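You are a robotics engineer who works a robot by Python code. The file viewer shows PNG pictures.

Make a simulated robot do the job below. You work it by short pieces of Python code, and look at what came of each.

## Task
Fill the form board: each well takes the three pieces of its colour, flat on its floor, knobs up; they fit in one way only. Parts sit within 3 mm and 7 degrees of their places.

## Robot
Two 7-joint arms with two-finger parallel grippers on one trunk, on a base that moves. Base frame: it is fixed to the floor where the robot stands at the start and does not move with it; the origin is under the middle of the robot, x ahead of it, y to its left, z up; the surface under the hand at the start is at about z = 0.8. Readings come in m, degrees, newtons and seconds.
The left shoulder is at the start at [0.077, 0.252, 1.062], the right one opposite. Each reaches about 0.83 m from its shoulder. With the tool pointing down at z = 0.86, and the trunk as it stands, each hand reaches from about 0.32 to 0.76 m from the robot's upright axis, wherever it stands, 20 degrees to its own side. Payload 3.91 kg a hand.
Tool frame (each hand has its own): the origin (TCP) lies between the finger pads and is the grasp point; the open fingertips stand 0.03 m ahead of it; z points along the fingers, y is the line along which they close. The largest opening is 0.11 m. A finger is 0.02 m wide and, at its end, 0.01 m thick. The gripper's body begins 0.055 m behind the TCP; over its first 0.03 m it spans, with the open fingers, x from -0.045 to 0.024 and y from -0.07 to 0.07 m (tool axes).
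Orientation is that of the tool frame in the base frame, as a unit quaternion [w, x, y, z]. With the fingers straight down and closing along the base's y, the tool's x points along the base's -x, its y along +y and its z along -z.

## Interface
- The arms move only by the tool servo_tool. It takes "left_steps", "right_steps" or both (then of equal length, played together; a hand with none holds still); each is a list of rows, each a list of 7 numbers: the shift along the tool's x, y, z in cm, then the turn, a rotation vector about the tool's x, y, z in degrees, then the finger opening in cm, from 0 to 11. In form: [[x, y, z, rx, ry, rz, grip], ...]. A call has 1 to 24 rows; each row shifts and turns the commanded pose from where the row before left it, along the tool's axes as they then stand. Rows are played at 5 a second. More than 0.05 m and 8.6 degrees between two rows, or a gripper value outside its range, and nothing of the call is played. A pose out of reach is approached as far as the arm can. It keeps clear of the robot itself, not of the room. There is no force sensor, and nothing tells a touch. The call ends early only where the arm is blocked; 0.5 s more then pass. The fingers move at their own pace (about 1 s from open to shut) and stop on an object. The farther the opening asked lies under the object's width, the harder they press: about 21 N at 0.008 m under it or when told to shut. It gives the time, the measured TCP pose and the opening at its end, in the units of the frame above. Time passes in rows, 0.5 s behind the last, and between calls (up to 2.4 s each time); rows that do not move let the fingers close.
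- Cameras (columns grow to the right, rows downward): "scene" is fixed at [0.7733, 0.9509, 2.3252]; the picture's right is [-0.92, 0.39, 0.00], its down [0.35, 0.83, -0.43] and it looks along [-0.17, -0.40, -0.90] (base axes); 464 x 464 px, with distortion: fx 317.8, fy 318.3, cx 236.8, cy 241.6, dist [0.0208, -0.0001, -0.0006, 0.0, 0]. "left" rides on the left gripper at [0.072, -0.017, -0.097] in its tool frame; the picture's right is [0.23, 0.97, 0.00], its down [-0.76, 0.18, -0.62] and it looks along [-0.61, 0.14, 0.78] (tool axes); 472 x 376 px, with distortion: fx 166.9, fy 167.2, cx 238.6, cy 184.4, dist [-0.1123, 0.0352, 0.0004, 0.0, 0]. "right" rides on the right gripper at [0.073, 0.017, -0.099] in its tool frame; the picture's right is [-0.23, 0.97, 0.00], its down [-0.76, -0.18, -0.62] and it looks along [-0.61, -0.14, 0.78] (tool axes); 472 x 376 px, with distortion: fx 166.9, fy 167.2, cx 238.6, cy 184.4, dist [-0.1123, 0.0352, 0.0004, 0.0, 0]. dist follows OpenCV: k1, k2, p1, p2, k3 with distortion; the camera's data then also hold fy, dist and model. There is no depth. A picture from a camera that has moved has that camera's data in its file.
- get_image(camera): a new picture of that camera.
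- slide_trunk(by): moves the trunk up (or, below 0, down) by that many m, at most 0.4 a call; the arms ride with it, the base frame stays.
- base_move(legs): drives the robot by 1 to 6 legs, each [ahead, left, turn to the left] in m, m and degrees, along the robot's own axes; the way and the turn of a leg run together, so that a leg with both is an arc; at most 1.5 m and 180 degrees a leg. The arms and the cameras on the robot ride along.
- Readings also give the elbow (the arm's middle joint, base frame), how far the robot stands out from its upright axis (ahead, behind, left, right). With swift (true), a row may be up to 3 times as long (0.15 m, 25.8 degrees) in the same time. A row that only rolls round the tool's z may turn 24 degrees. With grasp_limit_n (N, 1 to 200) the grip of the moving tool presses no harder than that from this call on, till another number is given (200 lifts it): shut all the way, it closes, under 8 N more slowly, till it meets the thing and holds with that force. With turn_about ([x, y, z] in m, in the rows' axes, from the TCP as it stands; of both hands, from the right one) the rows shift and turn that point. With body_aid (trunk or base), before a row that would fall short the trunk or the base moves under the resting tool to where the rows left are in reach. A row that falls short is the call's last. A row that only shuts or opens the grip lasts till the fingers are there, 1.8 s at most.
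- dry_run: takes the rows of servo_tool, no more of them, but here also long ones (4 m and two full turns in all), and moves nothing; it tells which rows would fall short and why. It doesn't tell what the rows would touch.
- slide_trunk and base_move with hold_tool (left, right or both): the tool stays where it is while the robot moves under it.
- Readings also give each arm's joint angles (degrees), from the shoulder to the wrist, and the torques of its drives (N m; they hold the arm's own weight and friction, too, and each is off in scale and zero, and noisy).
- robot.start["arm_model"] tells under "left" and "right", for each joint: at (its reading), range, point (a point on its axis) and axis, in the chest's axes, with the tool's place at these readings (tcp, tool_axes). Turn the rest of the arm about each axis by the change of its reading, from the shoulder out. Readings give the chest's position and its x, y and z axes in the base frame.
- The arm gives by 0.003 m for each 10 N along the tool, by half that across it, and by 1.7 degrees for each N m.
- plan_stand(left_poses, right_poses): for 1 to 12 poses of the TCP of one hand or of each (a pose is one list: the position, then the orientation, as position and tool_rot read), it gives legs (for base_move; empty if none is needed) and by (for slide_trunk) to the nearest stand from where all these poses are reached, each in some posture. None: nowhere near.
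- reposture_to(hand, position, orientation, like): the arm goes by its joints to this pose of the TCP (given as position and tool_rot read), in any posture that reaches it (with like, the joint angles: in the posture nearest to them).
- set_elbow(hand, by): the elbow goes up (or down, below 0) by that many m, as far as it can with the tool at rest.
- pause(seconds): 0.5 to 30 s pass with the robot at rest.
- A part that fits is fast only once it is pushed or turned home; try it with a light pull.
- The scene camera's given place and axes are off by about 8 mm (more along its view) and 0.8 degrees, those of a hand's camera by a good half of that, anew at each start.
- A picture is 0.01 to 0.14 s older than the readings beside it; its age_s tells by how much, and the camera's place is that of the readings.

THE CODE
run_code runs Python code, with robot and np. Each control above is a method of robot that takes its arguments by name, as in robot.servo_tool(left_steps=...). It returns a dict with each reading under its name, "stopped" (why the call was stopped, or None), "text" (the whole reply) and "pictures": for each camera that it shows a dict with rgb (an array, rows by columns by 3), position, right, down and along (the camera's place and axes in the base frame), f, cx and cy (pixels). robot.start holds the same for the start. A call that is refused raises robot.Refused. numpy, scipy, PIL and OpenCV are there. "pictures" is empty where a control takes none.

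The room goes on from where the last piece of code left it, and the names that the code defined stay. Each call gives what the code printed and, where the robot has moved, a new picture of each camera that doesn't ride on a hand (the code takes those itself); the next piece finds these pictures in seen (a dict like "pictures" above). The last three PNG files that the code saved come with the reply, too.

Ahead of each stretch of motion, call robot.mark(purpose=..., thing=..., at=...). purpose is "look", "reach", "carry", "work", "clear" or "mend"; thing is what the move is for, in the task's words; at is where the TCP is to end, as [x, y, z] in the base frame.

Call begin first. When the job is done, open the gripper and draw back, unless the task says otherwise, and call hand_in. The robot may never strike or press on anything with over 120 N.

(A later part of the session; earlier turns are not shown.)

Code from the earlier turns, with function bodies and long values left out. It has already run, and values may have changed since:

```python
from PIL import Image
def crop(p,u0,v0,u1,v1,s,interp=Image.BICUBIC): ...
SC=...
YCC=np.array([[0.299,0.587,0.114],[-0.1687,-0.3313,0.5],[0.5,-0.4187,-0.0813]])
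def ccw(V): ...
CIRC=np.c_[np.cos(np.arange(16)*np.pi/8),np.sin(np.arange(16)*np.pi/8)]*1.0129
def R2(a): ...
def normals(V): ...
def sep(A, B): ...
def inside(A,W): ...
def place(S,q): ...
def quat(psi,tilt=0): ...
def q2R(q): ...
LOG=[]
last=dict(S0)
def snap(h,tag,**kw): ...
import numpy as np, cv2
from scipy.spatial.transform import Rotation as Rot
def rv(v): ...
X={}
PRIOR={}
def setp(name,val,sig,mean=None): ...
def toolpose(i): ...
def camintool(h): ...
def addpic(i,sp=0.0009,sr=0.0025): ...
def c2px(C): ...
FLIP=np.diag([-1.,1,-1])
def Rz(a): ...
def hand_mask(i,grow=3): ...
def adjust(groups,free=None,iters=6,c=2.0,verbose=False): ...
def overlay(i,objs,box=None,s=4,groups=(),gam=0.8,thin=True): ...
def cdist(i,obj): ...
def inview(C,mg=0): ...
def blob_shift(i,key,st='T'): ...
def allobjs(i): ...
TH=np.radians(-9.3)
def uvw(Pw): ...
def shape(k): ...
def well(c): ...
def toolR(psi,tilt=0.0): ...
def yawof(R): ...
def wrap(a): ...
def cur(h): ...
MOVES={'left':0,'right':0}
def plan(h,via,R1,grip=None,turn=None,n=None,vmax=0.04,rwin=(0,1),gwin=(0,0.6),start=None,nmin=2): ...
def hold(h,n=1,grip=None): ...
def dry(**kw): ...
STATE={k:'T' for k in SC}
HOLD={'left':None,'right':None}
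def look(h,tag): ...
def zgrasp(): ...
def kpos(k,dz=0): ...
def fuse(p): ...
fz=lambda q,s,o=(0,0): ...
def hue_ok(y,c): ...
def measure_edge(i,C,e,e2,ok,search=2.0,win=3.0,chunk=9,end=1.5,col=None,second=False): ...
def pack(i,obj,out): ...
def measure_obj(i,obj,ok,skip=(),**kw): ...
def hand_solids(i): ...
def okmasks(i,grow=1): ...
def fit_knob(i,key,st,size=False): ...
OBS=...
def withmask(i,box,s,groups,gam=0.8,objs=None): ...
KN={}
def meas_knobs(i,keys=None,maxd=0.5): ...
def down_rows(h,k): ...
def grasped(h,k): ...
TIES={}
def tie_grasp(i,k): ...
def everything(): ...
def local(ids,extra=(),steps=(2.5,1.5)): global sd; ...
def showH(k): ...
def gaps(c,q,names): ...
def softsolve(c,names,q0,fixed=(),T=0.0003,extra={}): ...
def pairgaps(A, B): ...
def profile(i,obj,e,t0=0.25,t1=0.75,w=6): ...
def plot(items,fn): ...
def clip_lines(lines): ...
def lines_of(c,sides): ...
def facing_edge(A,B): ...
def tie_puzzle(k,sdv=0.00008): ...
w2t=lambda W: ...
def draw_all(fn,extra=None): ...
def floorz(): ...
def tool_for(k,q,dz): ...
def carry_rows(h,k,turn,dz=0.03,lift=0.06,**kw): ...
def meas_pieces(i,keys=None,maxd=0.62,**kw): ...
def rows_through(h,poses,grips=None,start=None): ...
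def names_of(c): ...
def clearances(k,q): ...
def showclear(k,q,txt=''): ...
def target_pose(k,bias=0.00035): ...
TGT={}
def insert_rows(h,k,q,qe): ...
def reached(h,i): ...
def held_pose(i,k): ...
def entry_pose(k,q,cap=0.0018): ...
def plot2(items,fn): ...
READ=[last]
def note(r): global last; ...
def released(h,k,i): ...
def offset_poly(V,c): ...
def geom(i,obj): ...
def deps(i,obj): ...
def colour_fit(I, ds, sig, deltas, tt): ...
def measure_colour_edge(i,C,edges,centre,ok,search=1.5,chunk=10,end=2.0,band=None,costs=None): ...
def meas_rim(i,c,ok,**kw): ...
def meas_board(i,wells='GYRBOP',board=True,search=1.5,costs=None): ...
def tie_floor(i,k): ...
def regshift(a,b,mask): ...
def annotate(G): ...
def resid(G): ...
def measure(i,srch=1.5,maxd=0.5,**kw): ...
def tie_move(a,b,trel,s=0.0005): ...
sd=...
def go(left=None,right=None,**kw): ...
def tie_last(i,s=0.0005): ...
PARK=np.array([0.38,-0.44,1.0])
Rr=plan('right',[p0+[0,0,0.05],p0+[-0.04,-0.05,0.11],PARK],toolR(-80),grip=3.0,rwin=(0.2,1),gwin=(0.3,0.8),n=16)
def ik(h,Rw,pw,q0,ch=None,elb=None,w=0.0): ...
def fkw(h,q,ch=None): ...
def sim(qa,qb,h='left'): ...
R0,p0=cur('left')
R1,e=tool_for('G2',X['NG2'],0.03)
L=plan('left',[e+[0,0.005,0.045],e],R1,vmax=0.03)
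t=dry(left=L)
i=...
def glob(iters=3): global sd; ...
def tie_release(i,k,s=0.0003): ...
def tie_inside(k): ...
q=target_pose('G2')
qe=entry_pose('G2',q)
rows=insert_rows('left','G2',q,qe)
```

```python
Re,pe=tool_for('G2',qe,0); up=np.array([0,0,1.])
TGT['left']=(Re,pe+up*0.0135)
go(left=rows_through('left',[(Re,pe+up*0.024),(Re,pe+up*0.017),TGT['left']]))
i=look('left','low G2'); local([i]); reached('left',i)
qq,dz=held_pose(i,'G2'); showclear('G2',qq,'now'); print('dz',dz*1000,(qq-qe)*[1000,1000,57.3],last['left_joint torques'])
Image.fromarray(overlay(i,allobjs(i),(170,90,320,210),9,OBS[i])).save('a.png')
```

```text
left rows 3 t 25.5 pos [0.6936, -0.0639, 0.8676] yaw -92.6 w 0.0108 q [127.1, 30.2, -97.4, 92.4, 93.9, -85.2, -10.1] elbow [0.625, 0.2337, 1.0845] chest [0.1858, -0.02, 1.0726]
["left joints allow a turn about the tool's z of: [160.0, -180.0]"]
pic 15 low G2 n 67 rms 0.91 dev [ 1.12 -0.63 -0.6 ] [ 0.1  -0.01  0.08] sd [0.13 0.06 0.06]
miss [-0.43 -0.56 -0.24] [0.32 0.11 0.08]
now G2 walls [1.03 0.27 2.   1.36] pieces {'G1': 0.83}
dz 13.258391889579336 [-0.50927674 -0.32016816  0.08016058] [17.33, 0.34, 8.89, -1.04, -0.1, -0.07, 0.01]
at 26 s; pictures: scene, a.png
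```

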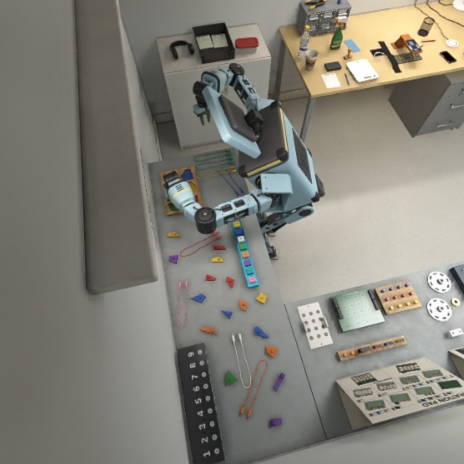

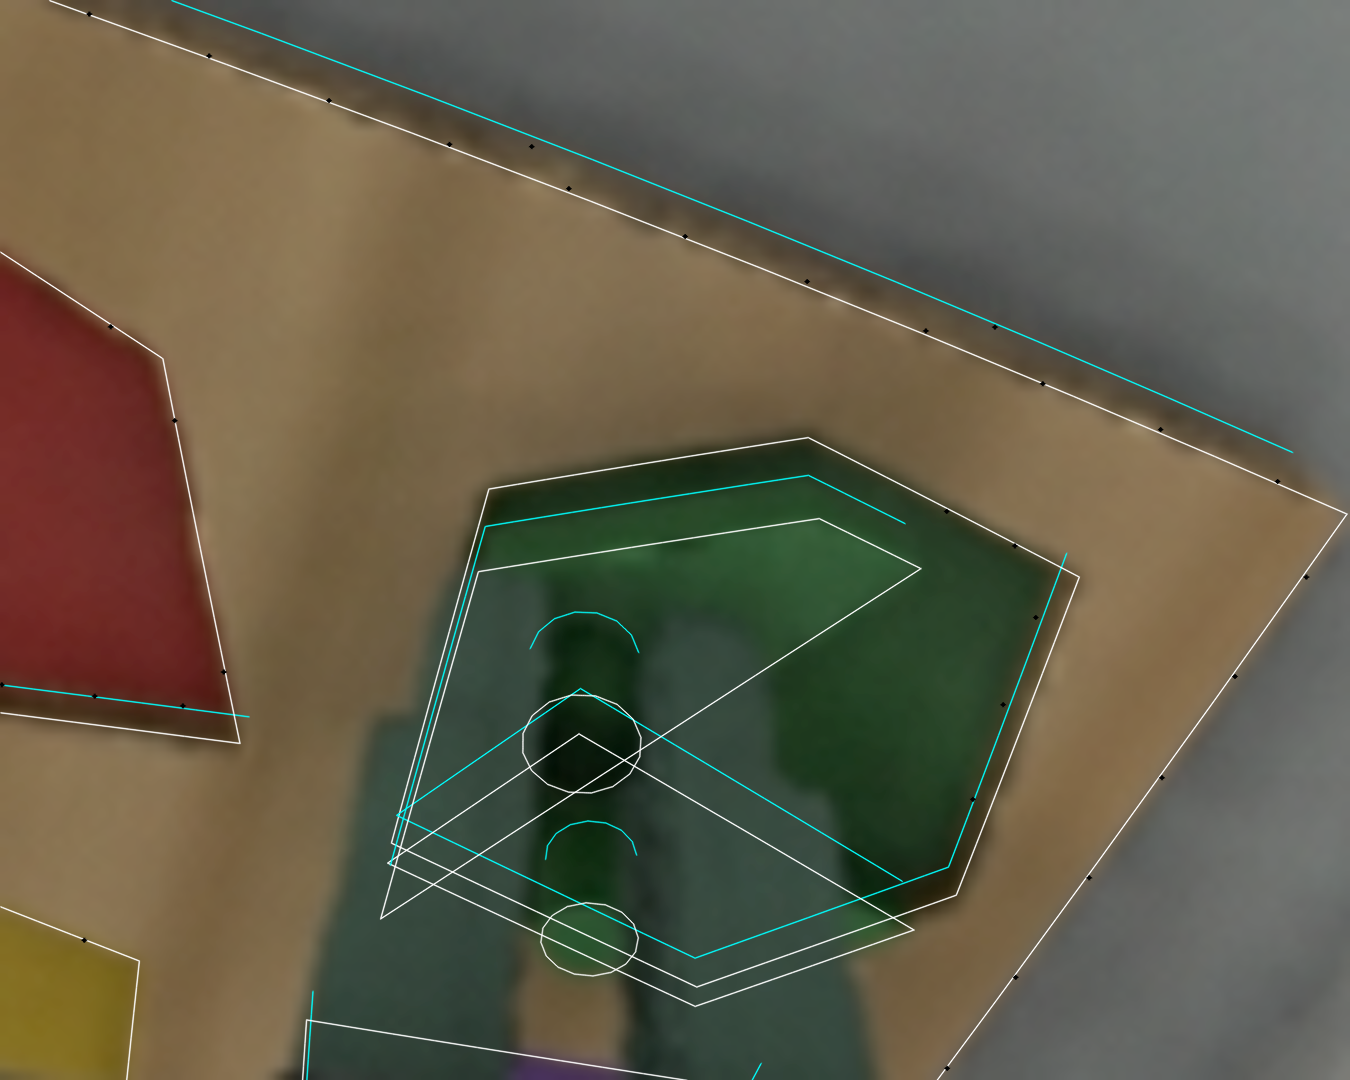

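```python
def average(h,first,n=3):
    acc=[first.astype(np.float32)]; m=(first[:200].max(2)<235)
    for _ in range(n): acc.append(robot.get_image(camera=h)['pictures'][h]['rgb'].astype(np.float32))
    A=np.mean(acc,0); A=A*np.clip(125/A[:200].mean(),1,1.5)
    return A
def look(h,tag):
    p=snap(h,tag,state=dict(STATE),holds=HOLD[h],move=MOVES[h]); fuse(p); addpic(p['id'],0.0008,0.0008)
    A=average(h,p['rgb']); p['ycc']=(A@YCC.T).astype(np.float32); p['rgb']=np.clip(A+0.5,0,255).astype(np.uint8); return p['id']
for j in OBS: PRIOR['pose%d'%j][1][3:]=0.0008
A=average('left',LOG[i]['rgb']); LOG[i]['ycc']=(A@YCC.T).astype(np.float32); LOG[i]['rgb']=np.clip(A+0.5,0,255).astype(np.uint8)
tie_last(i); measure(i); glob(); reached('left',i)
for j in OBS: print(j,LOG[j]['tag'],(X['pose%d'%j][:3]*1000).round(1),np.degrees(X['pose%d'%j][3:]).round(2))
q=target_pose('G2'); qe=entry_pose('G2',q); qq,dz=held_pose(i,'G2'); showclear('G2',qq,'now'); showclear('G2',q,'target'); showclear('G2',qe,'entry')
def insert_rows(h,k,q,qe):
    R0,p0=cur(h); Re,pe=tool_for(k,qe,0); Rt,pt=tool_for(k,q,0); z0=p0[2]-pe[2]; up=np.array([0,0,1.])
    print('first correction',((pe-p0)[:2]*1000).round(2),'yaw %.2f'%wrap(yawof(Re)-yawof(R0)),'height %.1f'%(z0*1000))
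    ps=[(Re,pe+up*(z0-0.001)),(Re,pe+up*0.0095),(Re,pe+up*0.0062),(Re,pe+up*0.003),(Rt,pt+up*0.0012),(Rt,pt-up*0.0002)]
    TGT[h]=ps[-1]; return rows_through(h,ps)
go(left=insert_rows('left','G2',q,qe))
i=look('left','in G2'); local([i]); reached('left',i)
qq,dz=held_pose(i,'G2'); showclear('G2',qq,'now'); print('dz',dz*1000,(qq-q)*[1000,1000,57.3],last['left_joint torques'])
Image.fromarray(np.hstack([overlay(i,allobjs(i),(200,110,300,210),7,OBS[i]),overlay(i,[],(200,110,300,210),7)])).save('a.png')
```

```text
rms 0.64 gap [0.65 0.43] wz [17.18  1.  ] bz [17.53 11.03] zt 800.1 hp 10.44 heL [10.34  0.9  -7.92] [-0.17 -0.13 -0.22]
miss [-0.64 -0.43 -0.09] [0.28 0.1  0.02]
0 start [-0.2  0.4  1. ] [-0.03  0.02  0.  ]
1 start [0.7 0.2 0.4] [ 0.02 -0.02  0.01]
2 stand [0.3 0.6 1.2] [-0.02  0.01  0.02]
3 stand [ 0.7 -0.   0. ] [-0.09 -0.02 -0.05]
4 hover G2 [-0.  -0.6  0.1] [ 0.02  0.   -0.05]
5 hover G1 [ 1.1  0.  -0.6] [ 0.02  0.03 -0.02]
8 grasp G2 [-0.  -1.   0.4] [-0.   -0.   -0.01]
9 grasp G1 [ 0.5 -0.1 -0.1] [-0.  0.  0.]
10 over G1 [ 0.2 -0.8 -0. ] [-0.01 -0.06  0.01]
11 in G1 [-0.2 -0.6 -1.2] [ 0.   -0.02  0.07]
12 open G1 [-0.1 -0.8 -1.4] [0. 0. 0.]
13 way G2 [ 1.1 -0.1 -0.4] [-0.07  0.01  0.07]
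14 over G2 [ 0.9 -0.8 -0.5] [-0.01 -0.03 -0.02]
15 low G2 [ 0.9 -0.5 -0.4] [ 0.06 -0.01  0.02]
now G2 walls [1.04 0.31 2.03 1.35] pieces {'G1': 0.78}
target G2 walls [0.45 0.31 2.53 0.72] pieces {'G1': 0.91}
entry G2 walls [0.87 0.66 2.54 0.94] pieces {'G1': 0.68}
first correction [0.43 0.56] yaw -0.17 height 13.2
left rows 6 t 27.0 pos [0.6934, -0.0624, 0.8547] yaw -92.6 w 0.0108 q [125.7, 30.8, -97.7, 93.2, 92.5, -83.6, -9.8] elbow [0.6248, 0.2404, 1.0755] chest [0.1858, -0.02, 1.0726]
["left joints allow a turn about the tool's z of: [160.0, -180.0]"]
pic 16 in G2 n 75 rms 0.83 dev [ 1.29 -0.69 -0.58] [-0.    0.04  0.03] sd [0.08 0.05 0.06]
miss [-0.26  0.8   0.36] [-0.38 -0.04 -0.25]
now G2 walls [-0.01  0.    2.93  0.4 ] pieces {'G1': 1.61}
dz 0.1613881350257529 [-0.22695717  0.51434497 -0.25182664] [17.26, -0.45, 8.79, -1.01, -0.11, -0.14, 0.03]
at 27 s; pictures: scene, a.png
```

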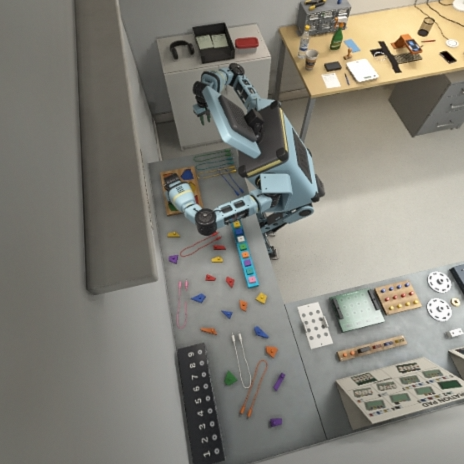

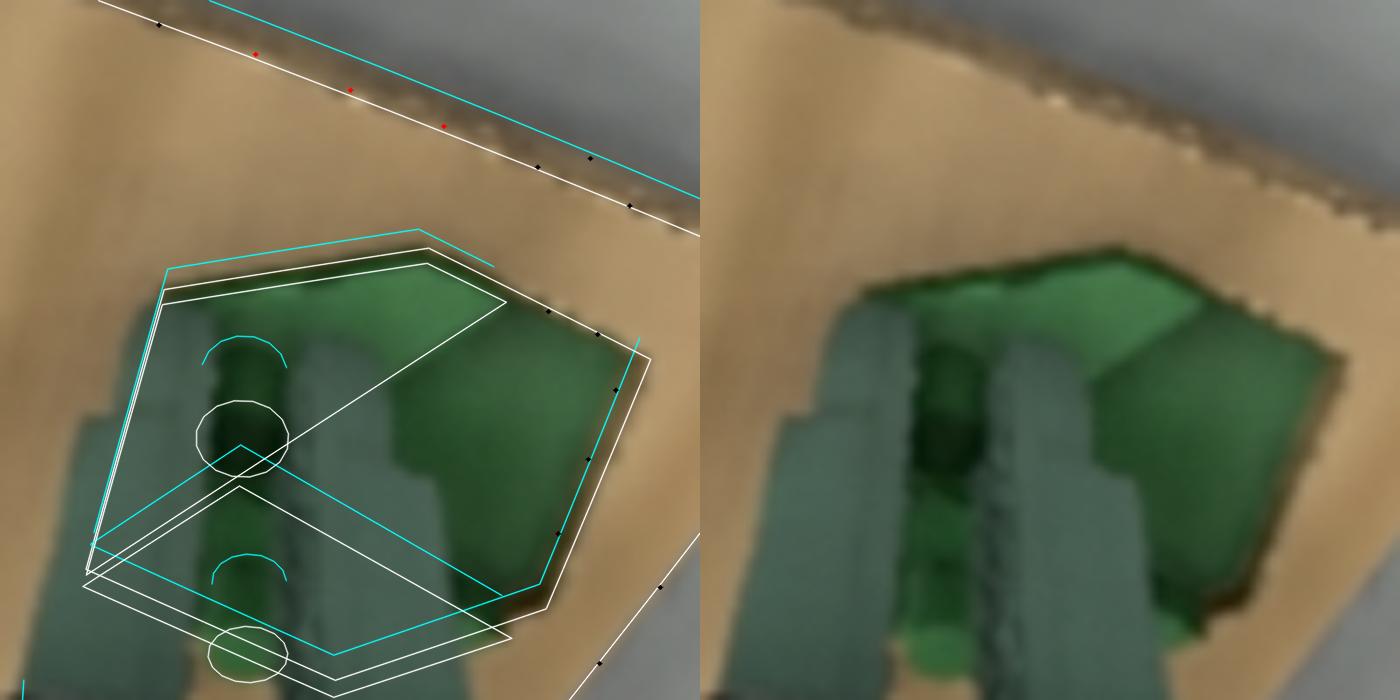

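```python
for r in READ:
    b=r['robot x, y, heading']; Rb=R2(np.radians(b[2]))
    print(r['stands out'],[( ((np.array(r[h+'_position'][:2])-b[:2])@Rb).round(3).tolist(),round(wrap(yawof(q2R(r[h+'_tool_rot']))-b[2]))) for h in('left','right')])
HM={'left':hand_mask(8,3),'right':hand_mask(9,3)}
def vis_sd(h,k,psi):
    S=shape(k); n=normals(S); Rc,tc=camintool(h); M=FLIP@Rz(-np.radians(psi)); J=[]
    for j in range(len(S)):
        a,b=S[j],S[(j+1)%len(S)]; L=np.linalg.norm(b-a)
        ts=np.arange(0.003,L-0.002,0.003)/L
        if not len(ts): continue
        pts=a+(b-a)*ts[:,None]; uv=np.round(c2px((np.c_[pts,np.full(len(pts),0.01)]@M.T+[0,0,0.043]-tc)@Rc)).astype(int)
        for p_,(u,v) in zip(pts,uv):
            if not HM[h][v,u]: J.append([n[j,0],n[j,1],(p_[0]*n[j,1]-p_[1]*n[j,0])*1000])
    J=np.array(J).reshape(-1,3); C=np.linalg.inv(J.T@J/0.4**2+np.diag([1/0.5**2,1/0.5**2,1/0.02**2]))
    return max(np.sqrt(np.trace(np.array([[1,0,-p_[1]*1000],[0,1,p_[0]*1000]])@C@np.array([[1,0,-p_[1]*1000],[0,1,p_[0]*1000]]).T)) for p_ in S)
PS=np.arange(-180,180,15); print('    ',' '.join('%4d'%p for p in PS))
for k in SC:
    if STATE[k]=='T': print(k,'%4d'%wrap(np.degrees(X['N'+k][2])),' '.join('%4.2f'%vis_sd('left',k,p) for p in PS)[1:])
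import itertools
keep=dict(STATE)
for c in 'RYBOP':
    out=[]
    for order in itertools.permutations(names_of(c)):
        res=[]
        for k in order:
            q_=target_pose(k); e_=entry_pose(k,q_); w,o=clearances(k,e_); res.append(round(min([w.min()]+list(o.values())),2)); X['F'+k]=q_; STATE[k]='F'
        STATE.update(keep); out.append((''.join(k[1] for k in order),[float(x) for x in res]))
        for k in order: del X['F'+k]
    print(c,out)
```

```text
[0.628, 0.31, 0.559, 0.318] [([0.481, 0.303], 65), ([0.569, 0.103], -106)]
[0.628, 0.31, 0.559, 0.318] [([0.481, 0.303], 65), ([0.569, 0.103], -106)]
[0.476, 0.309, 0.609, 0.626] [([0.422, 0.328], 40), ([0.387, -0.325], -60)]
[0.563, 0.311, 0.514, 0.626] [([0.506, 0.186], -49), ([0.387, -0.325], -60)]
[0.612, 0.312, 0.462, 0.625] [([0.552, 0.137], -72), ([0.387, -0.325], -60)]
[0.61, 0.312, 0.463, 0.625] [([0.551, 0.136], -72), ([0.387, -0.325], -60)]
[0.609, 0.312, 0.466, 0.626] [([0.55, 0.137], -72), ([0.387, -0.325], -60)]
     -180 -165 -150 -135 -120 -105  -90  -75  -60  -45  -30  -15    0   15   30   45   60   75   90  105  120  135  150  165
G3   41 .28 0.31 0.29 0.28 0.25 0.25 0.26 0.28 0.28 0.22 0.24 0.24 0.28 0.29 0.29 0.28 0.22 0.21 0.24 0.30 0.29 0.26 0.24 0.26
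Y1  -52 .47 0.25 0.23 0.22 0.21 0.22 0.26 0.32 0.47 0.39 0.67 0.32 0.42 0.32 0.25 0.24 0.30 0.34 0.36 0.32 0.30 0.42 0.47 0.46
Y2    5 .35 0.30 0.31 0.28 0.24 0.25 0.28 0.32 0.60 0.47 0.75 0.43 0.45 0.54 0.33 0.31 0.31 0.30 0.30 0.30 0.38 0.37 0.39 0.44
Y3   56 .30 0.30 0.27 0.25 0.23 0.21 0.22 0.27 0.32 0.29 0.26 0.23 0.26 0.26 0.36 0.31 0.25 0.25 0.27 0.33 0.32 0.30 0.23 0.23
R1  177 .48 0.35 0.32 0.32 0.31 0.31 0.31 0.30 0.33 0.36 0.35 0.35 0.36 0.38 0.33 0.32 0.32 0.29 0.32 0.78 0.53 0.32 0.57 0.39
R2  -54 .69 0.30 0.29 0.27 0.28 0.28 0.39 0.43 0.47 0.46 0.49 0.46 0.40 0.35 0.35 0.30 0.31 0.34 0.49 0.48 0.42 0.56 0.35 0.56
R3   48 .22 0.23 0.26 0.36 0.49 0.38 0.34 0.39 0.43 0.43 0.31 0.25 0.24 0.42 0.39 0.35 0.32 0.32 0.45 0.59 0.62 0.27 0.25 0.23
B1  160 .32 0.29 0.28 0.24 0.24 0.21 0.21 0.39 0.44 0.39 0.27 0.39 0.52 0.53 0.23 0.21 0.21 0.22 0.22 0.26 0.29 0.30 0.29 0.30
B2  151 .33 0.34 0.33 0.32 0.31 0.63 0.53 0.46 0.37 0.35 0.57 0.79 0.31 0.31 0.34 0.32 0.37 0.36 0.40 0.44 0.45 0.44 0.35 0.38
B3  -99 .21 0.21 0.23 0.27 0.29 0.34 0.37 0.37 0.33 0.37 0.31 0.27 0.25 0.22 0.21 0.21 0.22 0.80 0.59 0.40 0.25 0.49 0.54 0.23
O1 -172 .23 0.23 0.32 0.49 0.53 0.45 0.38 0.34 0.39 0.39 0.42 0.28 0.26 0.45 0.45 0.45 0.39 0.33 0.38 0.39 0.37 0.28 0.25 0.22
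O2 -178 .36 0.27 0.24 0.24 0.24 0.24 0.32 0.64 0.40 0.70 0.42 0.60 0.26 0.23 0.26 0.30 0.32 0.32 0.31 0.29 0.31 0.33 0.36 0.36
O3   25 .24 0.22 0.22 0.25 0.27 0.29 0.33 0.30 0.38 0.37 0.41 0.30 0.22 0.27 0.29 0.28 0.27 0.25 0.27 0.30 0.34 0.27 0.24 0.24
P1 -156 .25 0.25 0.26 0.26 0.28 0.26 0.25 0.29 0.33 0.34 0.34 0.36 0.26 0.23 0.36 0.34 0.29 0.28 0.25 0.28 0.31 0.41 0.34 0.25
P2 -128 .27 0.28 0.28 0.28 0.28 0.26 0.26 0.26 0.27 0.26 0.26 0.31 0.72 0.38 0.58 0.69 0.41 0.31 0.27 0.26 0.28 0.27 0.24 0.26
P3 -158 .45 0.46 0.31 0.29 0.28 0.25 0.25 0.32 0.39 0.43 0.49 0.47 0.45 0.45 0.35 0.34 0.34 0.30 0.33 0.41 0.41 0.76 0.69 0.36
R [('123', [1.02, 0.85, 0.89]), ('132', [1.02, 1.27, 0.8]), ('213', [1.99, 0.78, 0.96]), ('231', [1.99, 0.99, 0.72]), ('312', [2.07, 0.67, 0.7]), ('321', [2.07, 0.69, 0.66])]
Y [('123', [1.84, 0.71, 0.86]), ('132', [1.84, 1.06, 0.71]), ('213', [1.02, 0.75, 0.85]), ('231', [1.02, 0.92, 0.74]), ('312', [2.16, 0.7, 0.7]), ('321', [2.16, 0.7, 0.72])]
B [('123', [1.9, 1.2, -1.07]), ('132', [1.9, -1.08, 0.24]), ('213', [1.88, 0.81, -1.07]), ('231', [1.88, -1.08, 0.44]), ('312', [-1.08, 0.83, 0.29]), ('321', [-1.08, 0.28, 0.66])]
O [('123', [2.23, 0.66, 0.78]), ('132', [2.23, 0.73, 0.64]), ('213', [0.93, 0.97, 0.83]), ('231', [0.93, 0.82, 0.93]), ('312', [1.3, 1.1, 0.65]), ('321', [1.3, 0.67, 0.84])]
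P [('123', [2.22, 0.61, 0.87]), ('132', [2.22, 0.86, 0.6]), ('213', [0.63, 1.04, 0.98]), ('231', [0.63, 0.98, 0.96]), ('312', [2.1, 1.55, 0.64]), ('321', [2.1, 0.64, 0.89])]
at 27 s; pictures: none, as the robot has not moved
```

```python
def release(h,k,i,nxt=None):
    qq,dz=held_pose(i,k); assert dz<0.002, dz
    robot.mark(purpose='clear',thing=NAME[k[0]]+' piece',at=(cur(h)[1]+[0,0,0.05]).round(3).tolist())
    go(**{h:hold(h,1,2.0)})
    setp('F'+k,qq,[0.003,0.003,0.1]); STATE[k]='F'; HOLD[h]=None; tie_release(i,k); tie_inside(k)
    j=look(h,'open '+k); local([j],steps=(1.5,)); print('hand moved on release',((toolpose(j)[1]-toolpose(i)[1])*1000).round(2)); return j
NAME=dict(G='green',Y='yellow',R='red',B='blue',O='orange',P='purple')
def reach_rows(h,k,psi,tilt=0,dz=0.047,turn=None,**kw):
    R0,p0=cur(h); R1=toolR(psi,tilt); e=kpos(k,dz)+np.r_[-0.03*R1[:2,2],0]; zt=max(p0[2],0.905)+0.015
    via=[p0+[0,0,0.035],np.r_[p0[:2]+(e[:2]-p0[:2])*0.12,zt],np.r_[e[:2]+(p0[:2]-e[:2])*0.15,zt],e] if p0[2]<0.89 else [np.r_[e[:2]+(p0[:2]-e[:2])*0.15,max(e[2]+0.03,(p0[2]+e[2])/2)],e]
    TGT[h]=(R1,e)
    return plan(h,via,R1,grip=3.0,turn=psi-yawof(R0) if turn is None else turn,rwin=(0.14,1),gwin=(0.25,0.7),vmax=kw.pop('vmax',0.045),**kw)
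j=release('left','G2',i); tie_floor(i,'G2')
L=reach_rows('left','R1',-128); print(len(L),dry(left=L))
Image.fromarray(np.hstack([overlay(j,allobjs(j),(200,110,300,210),7,OBS[j]),overlay(j,[],(200,110,300,210),7)])).save('a.png')
```

```text
left rows 1 t 27.6 pos [0.6934, -0.0624, 0.8546] yaw -92.4 w 0.0199 q [125.7, 30.8, -97.7, 93.1, 92.4, -83.6, -9.8] elbow [0.6248, 0.2404, 1.0755] chest [0.1858, -0.02, 1.0726]
["left joints allow a turn about the tool's z of: [160.0, -180.0]"]
pic 17 open G2 n 61 rms 0.94 dev [ 0.74 -0.54 -0.39] [ 0.    0.03 -0.02] sd [0.08 0.06 0.08]
hand moved on release [-0.2   0.2   0.14]
12 every row is in reach
at 28 s; pictures: scene, a.png
```

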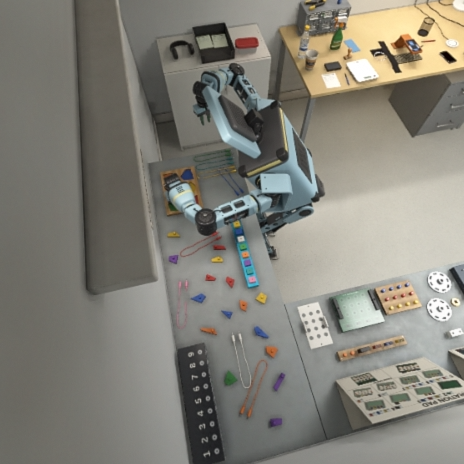

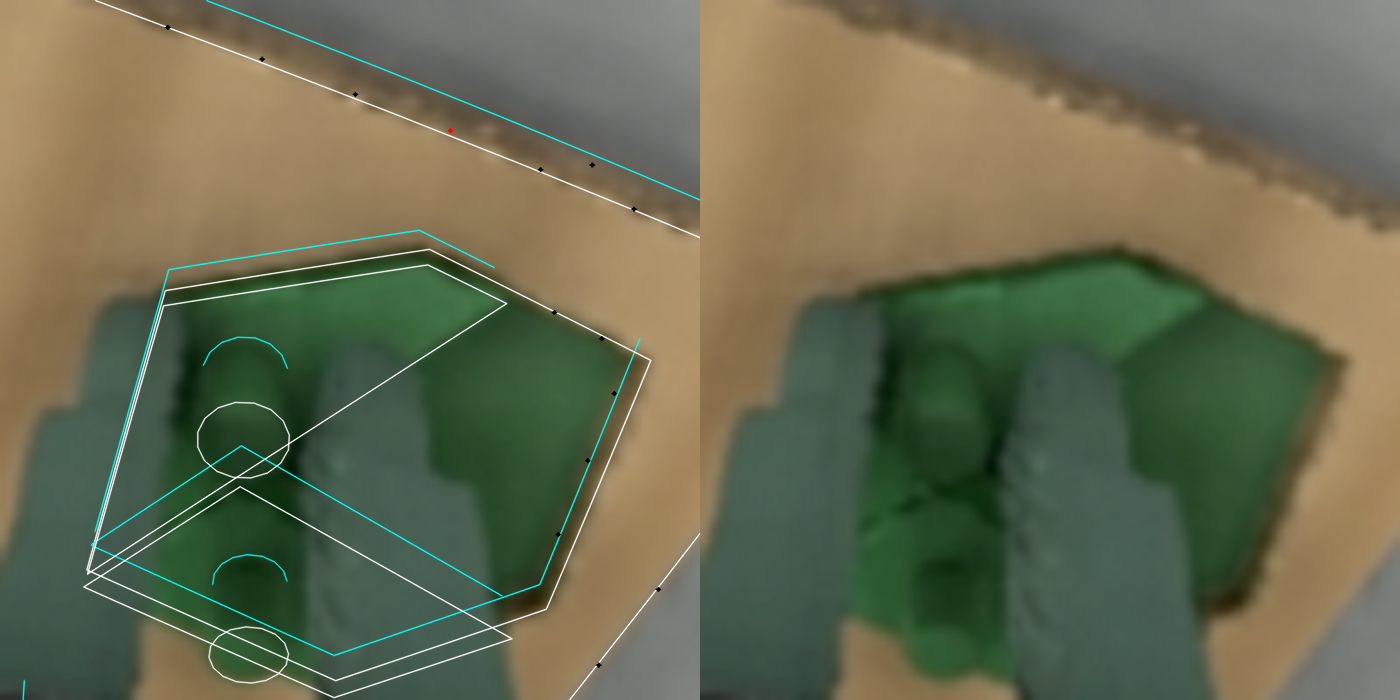

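```python
def reach_rows(h,k,psi,tilt=0,dz=0.047,turn=None,**kw):
    R0,p0=cur(h); R1=toolR(psi,tilt); e=kpos(k,dz)+np.r_[-0.03*R1[:2,2],0]; zt=0.925
    via=[p0+[0,0,0.015],p0+[0,0,0.05],np.r_[p0[:2]+(e[:2]-p0[:2])*0.15,zt],np.r_[e[:2]+(p0[:2]-e[:2])*0.15,zt],e] if p0[2]<0.89 else [np.r_[e[:2]+(p0[:2]-e[:2])*0.15,max(e[2]+0.03,(p0[2]+e[2])/2)],e]
    TGT[h]=(R1,e)
    return plan(h,via,R1,grip=3.0,turn=psi-yawof(R0) if turn is None else turn,rwin=(0.17,1),gwin=(0.25,0.7),vmax=kw.pop('vmax',0.043),**kw)
def boxof(i,obj,r=60):
    c=c2px(geom(i,obj).mean(0)); return (int(c[0]-r),int(c[1]-r),int(c[0]+r),int(c[1]+r))
def pair(i,box,s=6,fn='a.png',gam=0.8):
    Image.fromarray(np.hstack([overlay(i,allobjs(i),box,s,OBS.get(i,()),gam),overlay(i,[],box,s,(),gam)])).save(fn)
def survey(h,k,steps=(3.5,2,1.5)):
    # picture from the hover over a piece: fit its outline and knob
    i=look(h,'hover '+k); d=blob_shift(i,k)
    if d is not None and np.linalg.norm(d)>0.0015: X['T'+k][:2]+=d; print('blob shift',(d*1000).round(1))
    near=[n for n in SC if STATE[n]=='T' and inview(geom(i,('piece',n,'T'))) and cdist(i,('piece',n,'T'))<0.5]
    local([i],['T'+n for n in near]+['S'+k],steps); KN[i]=meas_knobs(i,maxd=0.35); glob(); measure(i); glob(2); reached(h,i)
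    G=[G for G in OBS[i] if G['obj'][1:2]==(k,)][0]; r=resid(G)*G['sd']; print(k,'edges',np.bincount(G['a']%len(shape(k)),minlength=len(shape(k))),'rms px %.2f'%r.std(),'knob',[(resid(G)*0.3).round(2) for G in KN[i] if G['obj'][1]==k],'T',X['T'+k].round(4),'turn %.1f'%wrap(np.degrees(X['N'+k][2])))
    pair(i,boxof(i,('piece',k,'T'),45),8); return i
def run(h,rows):
    t=dry(**{h:rows}); assert 'every row' in t,t; return go(**{h:rows})
robot.mark(purpose='reach',thing='red piece',at=kpos('R1').round(3).tolist())
run('left',reach_rows('left','R1',-128)); i=survey('left','R1')
```

```text
left rows 13 t 30.5 pos [0.5975, 0.2504, 0.8918] yaw -127.7 w 0.0294 q [128.2, 90.7, -91.9, 133.3, 92.8, -92.8, -64.2] elbow [0.4337, 0.5127, 1.0647] chest [0.1865, -0.0202, 1.0734]
["left joints allow a turn about the tool's z of: [100.0, -230.0]"]
pic 18 hover R1 n 104 rms 0.69 dev [ 0.4   0.35 -0.23] [0.02 0.01 0.  ] sd [0.11 0.09 0.13]
rms 0.66 gap [0.63 0.47] wz [17.36  1.  ] bz [17.75 11.16] zt 800.1 hp 10.59 heL [10.34  1.   -7.92] [-0.14 -0.13 -0.2 ]
rms 0.77 gap [0.58 0.48] wz [17.38  1.  ] bz [17.73 11.14] zt 800.1 hp 10.51 heL [10.35  1.01 -7.97] [-0.14 -0.12 -0.2 ]
miss [-1.87  0.04  1.46] [-0.22 -0.11  0.27]
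R1 edges [ 3  3  2 16] rms px 0.12 knob [array([-0.04,  0.19])] T [0.5995 0.2507 0.    ] turn 177.3
at 31 s; pictures: scene, a.png
```

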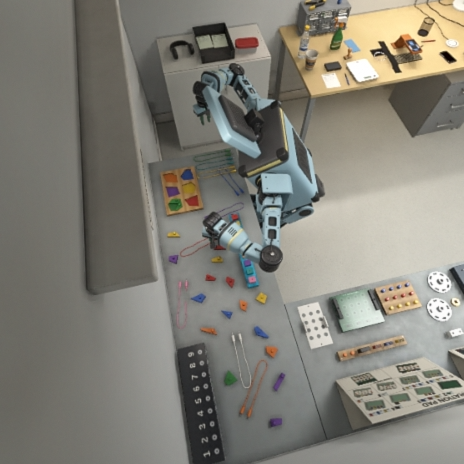

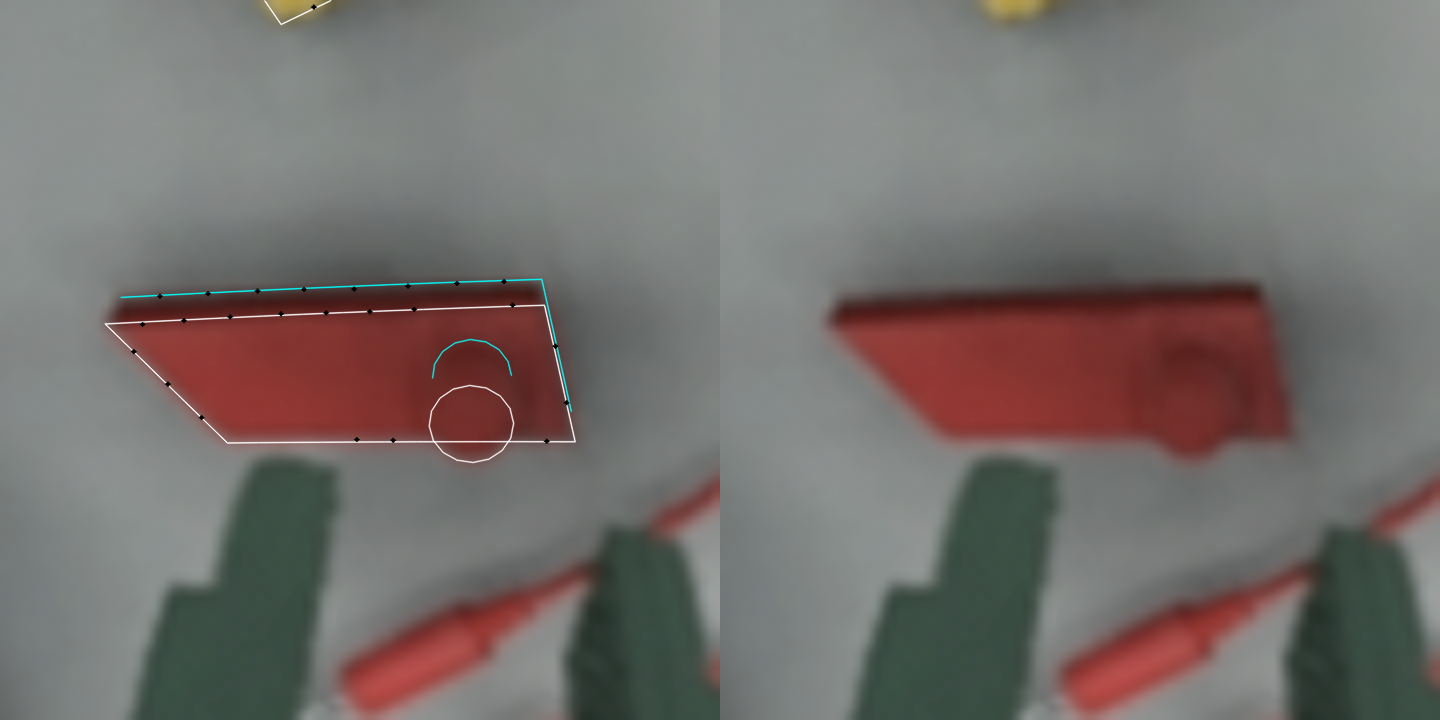

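```python
r=robot.get_image(camera='left'); print(r['text'],list(r.keys())); print(r['pictures']['left']['position'],LOG[i]['position'],LOG[i]['tcp0'],LOG[i]['tcp'].round(4))
def worst(n=8):
    out=[]
    for name,G in [((G['i'],G['obj']),G) for v in list(OBS.values())+list(KN.values()) for G in v]+list(TIES.items()):
        r=resid(G); out.append((round(float((r*r).sum()),1),len(r),name))
    for o in sorted(out,key=lambda o:-(o[0]-o[1]))[:n]: print(o)
    pr=sorted([(round(float((((X[k]-PRIOR[k][0])/PRIOR[k][1])**2).sum()),1),k) for k in X],reverse=True)[:6]; print(pr)
worst()
Image.fromarray(overlay(i,allobjs(i),(0,0,472,260),3,OBS[i])).save('a.png')
```

```text
taken ['stopped', 'text', 'taken', 'pictures']
[0.6272 0.3178 0.9894] [0.6272 0.3178 0.9894] [0.5975 0.2504 0.8918] [0.5974 0.2503 0.8922]
(55.5, 21, (0, ('board',)))
(51.0, 19, (17, ('rim', 'R')))
(52.5, 26, (9, ('piece', 'G1', 'H')))
(58.0, 35, (14, ('board',)))
(64.6, 42, (16, ('board',)))
(28.6, 8, (3, ('rim', 'Y')))
(16.8, 3, (18, ('board',)))
(22.9, 11, (8, ('board',)))
[(24.0, 'WG'), (20.3, 'WP'), (19.1, 'WY'), (19.0, 'WO'), (16.8, 'WB'), (12.9, 'WR')]
at 31 s; pictures: a.png
```

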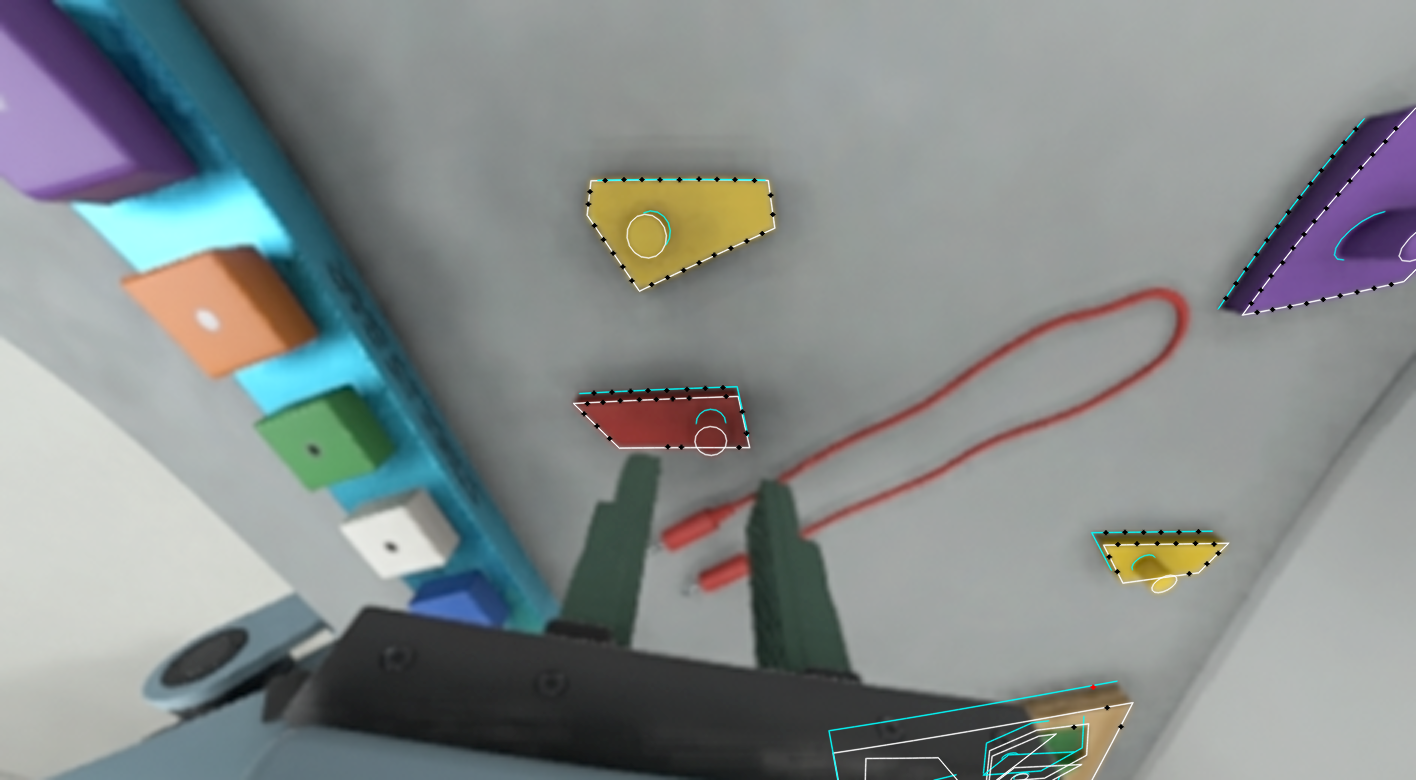

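```python
for n in X:
    if n[0]=='W' or n=='BO': PRIOR[n]=(X[n].copy(),np.full(len(X[n]),0.02))
    if n[0]=='T' and n[1:] in SC: PRIOR[n]=(X[n].copy(),np.array([0.01,0.01,1e-5]))
glob(4)
print([(j,(X['pose%d'%j][:3]*1000).round(1).tolist()) for j in OBS])
def grasp_rows(h,k,tilt=0):
    R0,p0=cur(h); R1=toolR(yawof(R0),tilt); e=kpos(k,0.01*abs(np.sin(np.radians(tilt)))*0.5)+np.r_[-0.024*R1[:2,2],0]; print(h,'correction',((e-p0)*1000).round(1)); TGT[h]=(R1,e)
    return np.r_[plan(h,[e+[0,0,0.02],e],R1,grip=2.4,n=5,gwin=(0,1)),hold(h,1,0.0)]
def grasped(h,k):
    HOLD[h]=k; STATE[k]='H'; i=look(h,'grasp '+k); R,t=toolpose(i); v=X['T'+k]
    Rp=R.T@Rz(v[2]); tp=R.T@(np.r_[v[:2],X['zt'][0]]-t); tp[1]=0
    zz=Rp[:,2]; ax=np.cross([0,0,-1.],zz); tl=ax/max(np.linalg.norm(ax),1e-9)*np.arcsin(np.linalg.norm(ax)); M=FLIP@rv(-tl)@Rp
    setp('H'+k,[*tp,np.arctan2(M[1,0],M[0,0]),0,tl[1]],[0.003,0.0007,0.002,0.1,0.006,0.012]); th0=X['H'+k][3]
    tie_grasp(i,k); TIES['grasp'+k]['hard']=True; tie_last(i,0.0007)
    local([i],['H'+k]); glob(); reached(h,i); showH(k); print('turned in the grip by %.2f'%np.degrees(X['H'+k][3]-th0),'width',last[h+'_width'])
    pair(i,boxof(i,('piece',k,'H'),60),6); return i
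go(left=grasp_rows('left','R1')); i=grasped('left','R1')
```

```text
rms 0.65 gap [0.62 0.46] wz [17.4  1. ] bz [17.78 11.19] zt 800.3 hp 10.55 heL [10.38  1.09 -7.94] [-0.13 -0.13 -0.16]
[(0, [-0.1, 0.5, 0.8]), (1, [0.6, 0.4, 0.3]), (2, [0.1, 0.6, 0.9]), (3, [0.4, 0.3, -0.2]), (4, [-0.6, -0.4, 0.2]), (5, [0.9, 0.4, -0.6]), (8, [-0.6, -0.7, 0.6]), (9, [0.3, 0.1, 0.0]), (10, [-0.8, -0.5, 0.2]), (11, [-1.2, -0.3, -1.0]), (12, [-1.2, -0.5, -1.1]), (13, [0.7, 0.1, -0.5]), (14, [0.2, -0.6, -0.3]), (15, [0.1, -0.3, -0.2]), (16, [0.5, -0.5, -0.4]), (17, [-0.0, -0.4, -0.1]), (18, [-0.0, 0.1, -0.1])]
left correction [  1.9   0.2 -48.2]
left rows 6 t 32.4 pos [0.6012, 0.2515, 0.8429] yaw -127.7 w 0.0107 q [121.8, 89.7, -95.7, 132.3, 85.9, -86.1, -64.2] elbow [0.4378, 0.5113, 1.0566] chest [0.1867, -0.0204, 1.0734]
["left joints allow a turn about the tool's z of: [100.0, -230.0]"]
pic 19 grasp R1 n 73 rms 0.92 dev [-0.32 -0.16  0.03] [ 0.01 -0.01 -0.04] sd [0.05 0.04 0.12]
rms 0.67 gap [0.58 0.47] wz [17.4  1. ] bz [17.77 11.18] zt 800.3 hp 10.52 heL [10.37  1.11 -7.96] [-0.13 -0.12 -0.15]
miss [ 1.1   0.41 -0.84] [0.56 0.34 0.01]
HR1 [-1.09  0.14 42.71] [128.05  -0.48  -0.2 ] sd [0.34 0.28 0.33] [0.23 0.16 0.17]
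turned in the grip by 0.36 width 0.0107
at 32 s; pictures: scene, a.png
```

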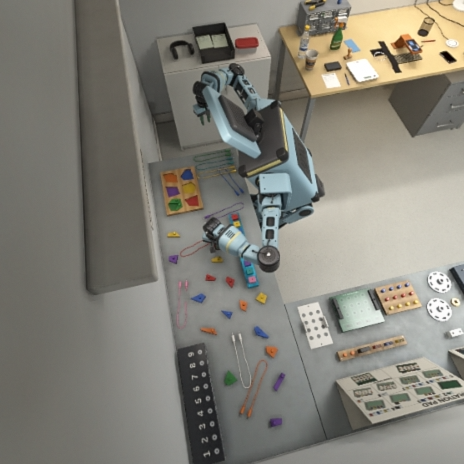

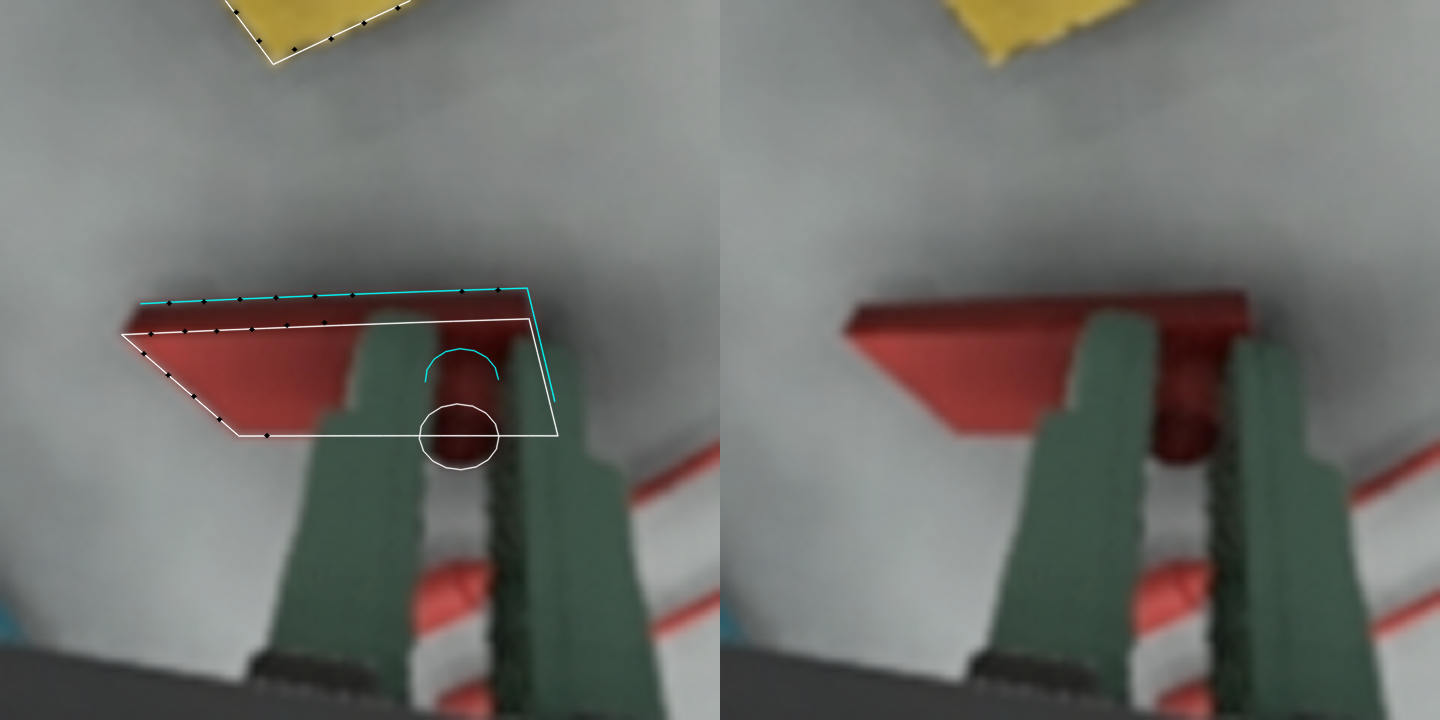

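```python
s_=open('movelib.py').read(); a=s_.index('def plan('); b=s_.index('def pad(')
exec(s_[a:b].replace('(rwin[1]-rwin[0]),0.1))','(rwin[1]-rwin[0]),0.05))'))
def Rheld(k):
    v=X['H'+k]; return rv([0,v[5] if abs(v[5])>0.03 else 0,0])@FLIP@Rz(v[3])
def tool_for(k,q,dz,R0=None,f=0.0):
    # f: the share of the present tilt error that is mended
    v=X['H'+k]; Rh=Rheld(k); R=Rz(q[2])@Rh.T
    if R0 is not None:
        M=R0@Rh; Rk=Rz(q[2]-np.arctan2(M[1,0]-M[0,1],M[0,0]+M[1,1]))@R0
        R=Rk@rv(Rot.from_matrix(Rk.T@R).as_rotvec()*f)
    return R,np.r_[q[:2],floorz()+dz]-R@v[:3]
def half_tilt(R0,R1,f=0.5):
    Rk=Rz(np.radians(yawof(R1)-yawof(R0)))@R0; d=Rot.from_matrix(Rk.T@R1).as_rotvec()
    return R1 if np.linalg.norm(d)>0.03 else Rk@rv(d*f)
def uv2w(A): return np.asarray(A,float)@R2(TH).T
def obstacles(skip):
    O=[(uv2w([(0.38,0.155),(0.455,0.155),(0.455,0.615),(0.38,0.615)]),0.842,'bar'),(uv2w([(0.70,0.82),(0.845,0.82),(0.845,1.3),(0.70,1.3)]),0.868,'box')]
    b=X['BO']; O.append((np.array([[1,1],[-1,1],[-1,-1],[1,-1]])*b[3:5]@R2(b[2]).T+b[:2],0.818,'board'))
    for n,st in STATE.items():
        if n!=skip and st!='H':
            v=X[st+n]; z=0.8+(0.011 if st=='F' else 0); O+=[(place(shape(n),v[:3]),z+0.0105,n),(CIRC[::2]*0.0063+v[:2],z+0.027,n+' knob')]
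    return O
def check(h,rows,k=None):
    R,p=cur(h); O=obstacles(k); worst_=(9,'')
    for j,row in enumerate(rows):
        for s in(0.5,1):
            Rs,ps=R@rv(np.radians(row[3:6])*s),p+R@row[:3]/100*s
            if k: A=(np.c_[shape(k),np.zeros(len(shape(k)))]@Rheld(k).T+X['H'+k][:3])@Rs.T+ps
            else: A=np.array([[0.01,0.025,0.03],[0.01,-0.025,0.03],[-0.01,-0.025,0.03],[-0.01,0.025,0.03]])@Rs.T+ps
            for Pg,z,nm in O:
                if (k or j>2) and A[:,2].min()-z<worst_[0] and sep(ccw(A[:,:2]),Pg)<0.006: worst_=(A[:,2].min()-z,nm,j)
        R,p=Rs,ps
    print('rows',len(rows),'least height over things',worst_); return worst_[0]
def carry_rows(h,k,turn,dz=0.031,zt=0.925,q=None,**kw):
    R0,p0=cur(h); q=entry_pose(k,target_pose(k)) if q is None else q; R1,e=tool_for(k,q,dz,R0,0.5)
    via=[p0+[0,0,0.045],np.r_[p0[:2]+(e[:2]-p0[:2])*0.12,zt],np.r_[e[:2]+(p0[:2]-e[:2])*0.08,zt],e+[0,0,0.022],e] if p0[2]<0.89 else [np.r_[e[:2]+(p0[:2]-e[:2])*0.08,max(zt,(p0[2]+e[2])/2)],e+[0,0,0.022],e]
    print('to',e.round(4),'yaw',round(yawof(R1),1),'uv',uvw(e).round(3)); TGT[h]=(R1,e)
    rows=plan(h,via,R1,turn=turn,rwin=kw.pop('rwin',(0.1,0.92)),**kw)
    if len(rows)>24: rows=plan(h,via,R1,turn=turn,rwin=(0.07,0.99),**kw)
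    check(h,rows,k); return rows
def insert_rows(h,k,q,qe):
    R0,p0=cur(h); Re,pe=tool_for(k,qe,0,R0); Rt,pt=tool_for(k,q,0,R0); z0=p0[2]-pe[2]; up=np.array([0,0,1.])
    print('first correction',((pe-p0)[:2]*1000).round(2),'yaw %.2f'%wrap(yawof(Re)-yawof(R0)),'height %.1f'%(z0*1000))
    ps=[(Re,pe+up*(z0-0.006)),(Re,pe+up*0.015)] if z0>0.022 else [(Re,pe+up*(z0-0.001))]
    ps+=[(Re,pe+up*0.0098),(Re,pe+up*0.0062),(Re,pe+up*0.003),(Rt,pt+up*0.0012),(Rt,pt-up*0.0002)]
    TGT[h]=ps[-1]; return rows_through(h,ps)
def over(h,k,tag='over',s=5,r=72,tie=False):
    i=look(h,tag+' '+k)
    if tie: tie_last(i,0.0008)
    local([i]); glob(); reached(h,i)
    qq,dz=held_pose(i,k); q=target_pose(k); qe=entry_pose(k,q); showclear(k,qq,'now'); showclear(k,qe,'entry'); showclear(k,q,'target')
    print('dz %.2f'%(dz*1000),'off entry',((qq-qe)[:2]*1000).round(2),'%.2f'%wrap(np.degrees(qq[2]-qe[2])),'tilt',np.degrees(toolpose(i)[0][:2,2]).round(2),last[h+'_joint torques'])
    pair(i,boxof(i,('piece',k,'H'),r),s); return i,q,qe
robot.mark(purpose='carry',thing='red piece',at=tool_for('R1',X['NR1'],0)[1].round(3).tolist())
L=carry_rows('left','R1',177); run('left',L); i,q,qe=over('left','R1')
Image.fromarray(overlay(i,allobjs(i),(0,0,472,260),3,OBS[i])).save('b.png')
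```

```text
to [ 0.6046 -0.0399  0.8852] yaw 48.3 uv [0.603 0.058 0.885]
rows 24 least height over things (np.float64(0.024417540490129563), 'board', 23)
left rows 24 t 37.6 pos [0.6047, -0.0404, 0.8871] yaw 48.1 w 0.0106 q [133.6, 35.8, -99.9, 114.3, 96.8, -82.8, 146.1] elbow [0.6159, 0.2667, 1.1096] chest [0.1877, -0.0202, 1.07]
["left joints allow a turn about the tool's z of: [310.0, -20.0]"]
pic 20 over R1 n 107 rms 1.05 dev [-0.03 -0.6  -0.54] [-0.1   0.04  0.  ] sd [0.06 0.07 0.12]
rms 0.68 gap [0.76 0.43] wz [17.52  1.  ] bz [17.82 10.99] zt 800.4 hp 10.53 heL [10.31  1.14 -8.01] [-0.12 -0.09 -0.15]
miss [-0.66 -0.12  1.56] [-0.29  0.2  -0.21]
now R1 walls [0.62 1.86 2.35] pieces {}
entry R1 walls [1.13 1.14 1.75] pieces {}
target R1 walls [0.68 0.63 0.32] pieces {}
dz 32.71 off entry [-0.61 -0.41] -0.16 tilt [-0.05 -0.58] [15.27, -0.28, 8.81, -1.31, 0.01, -0.15, 0.05]
at 38 s; pictures: scene, a.png, b.png
```

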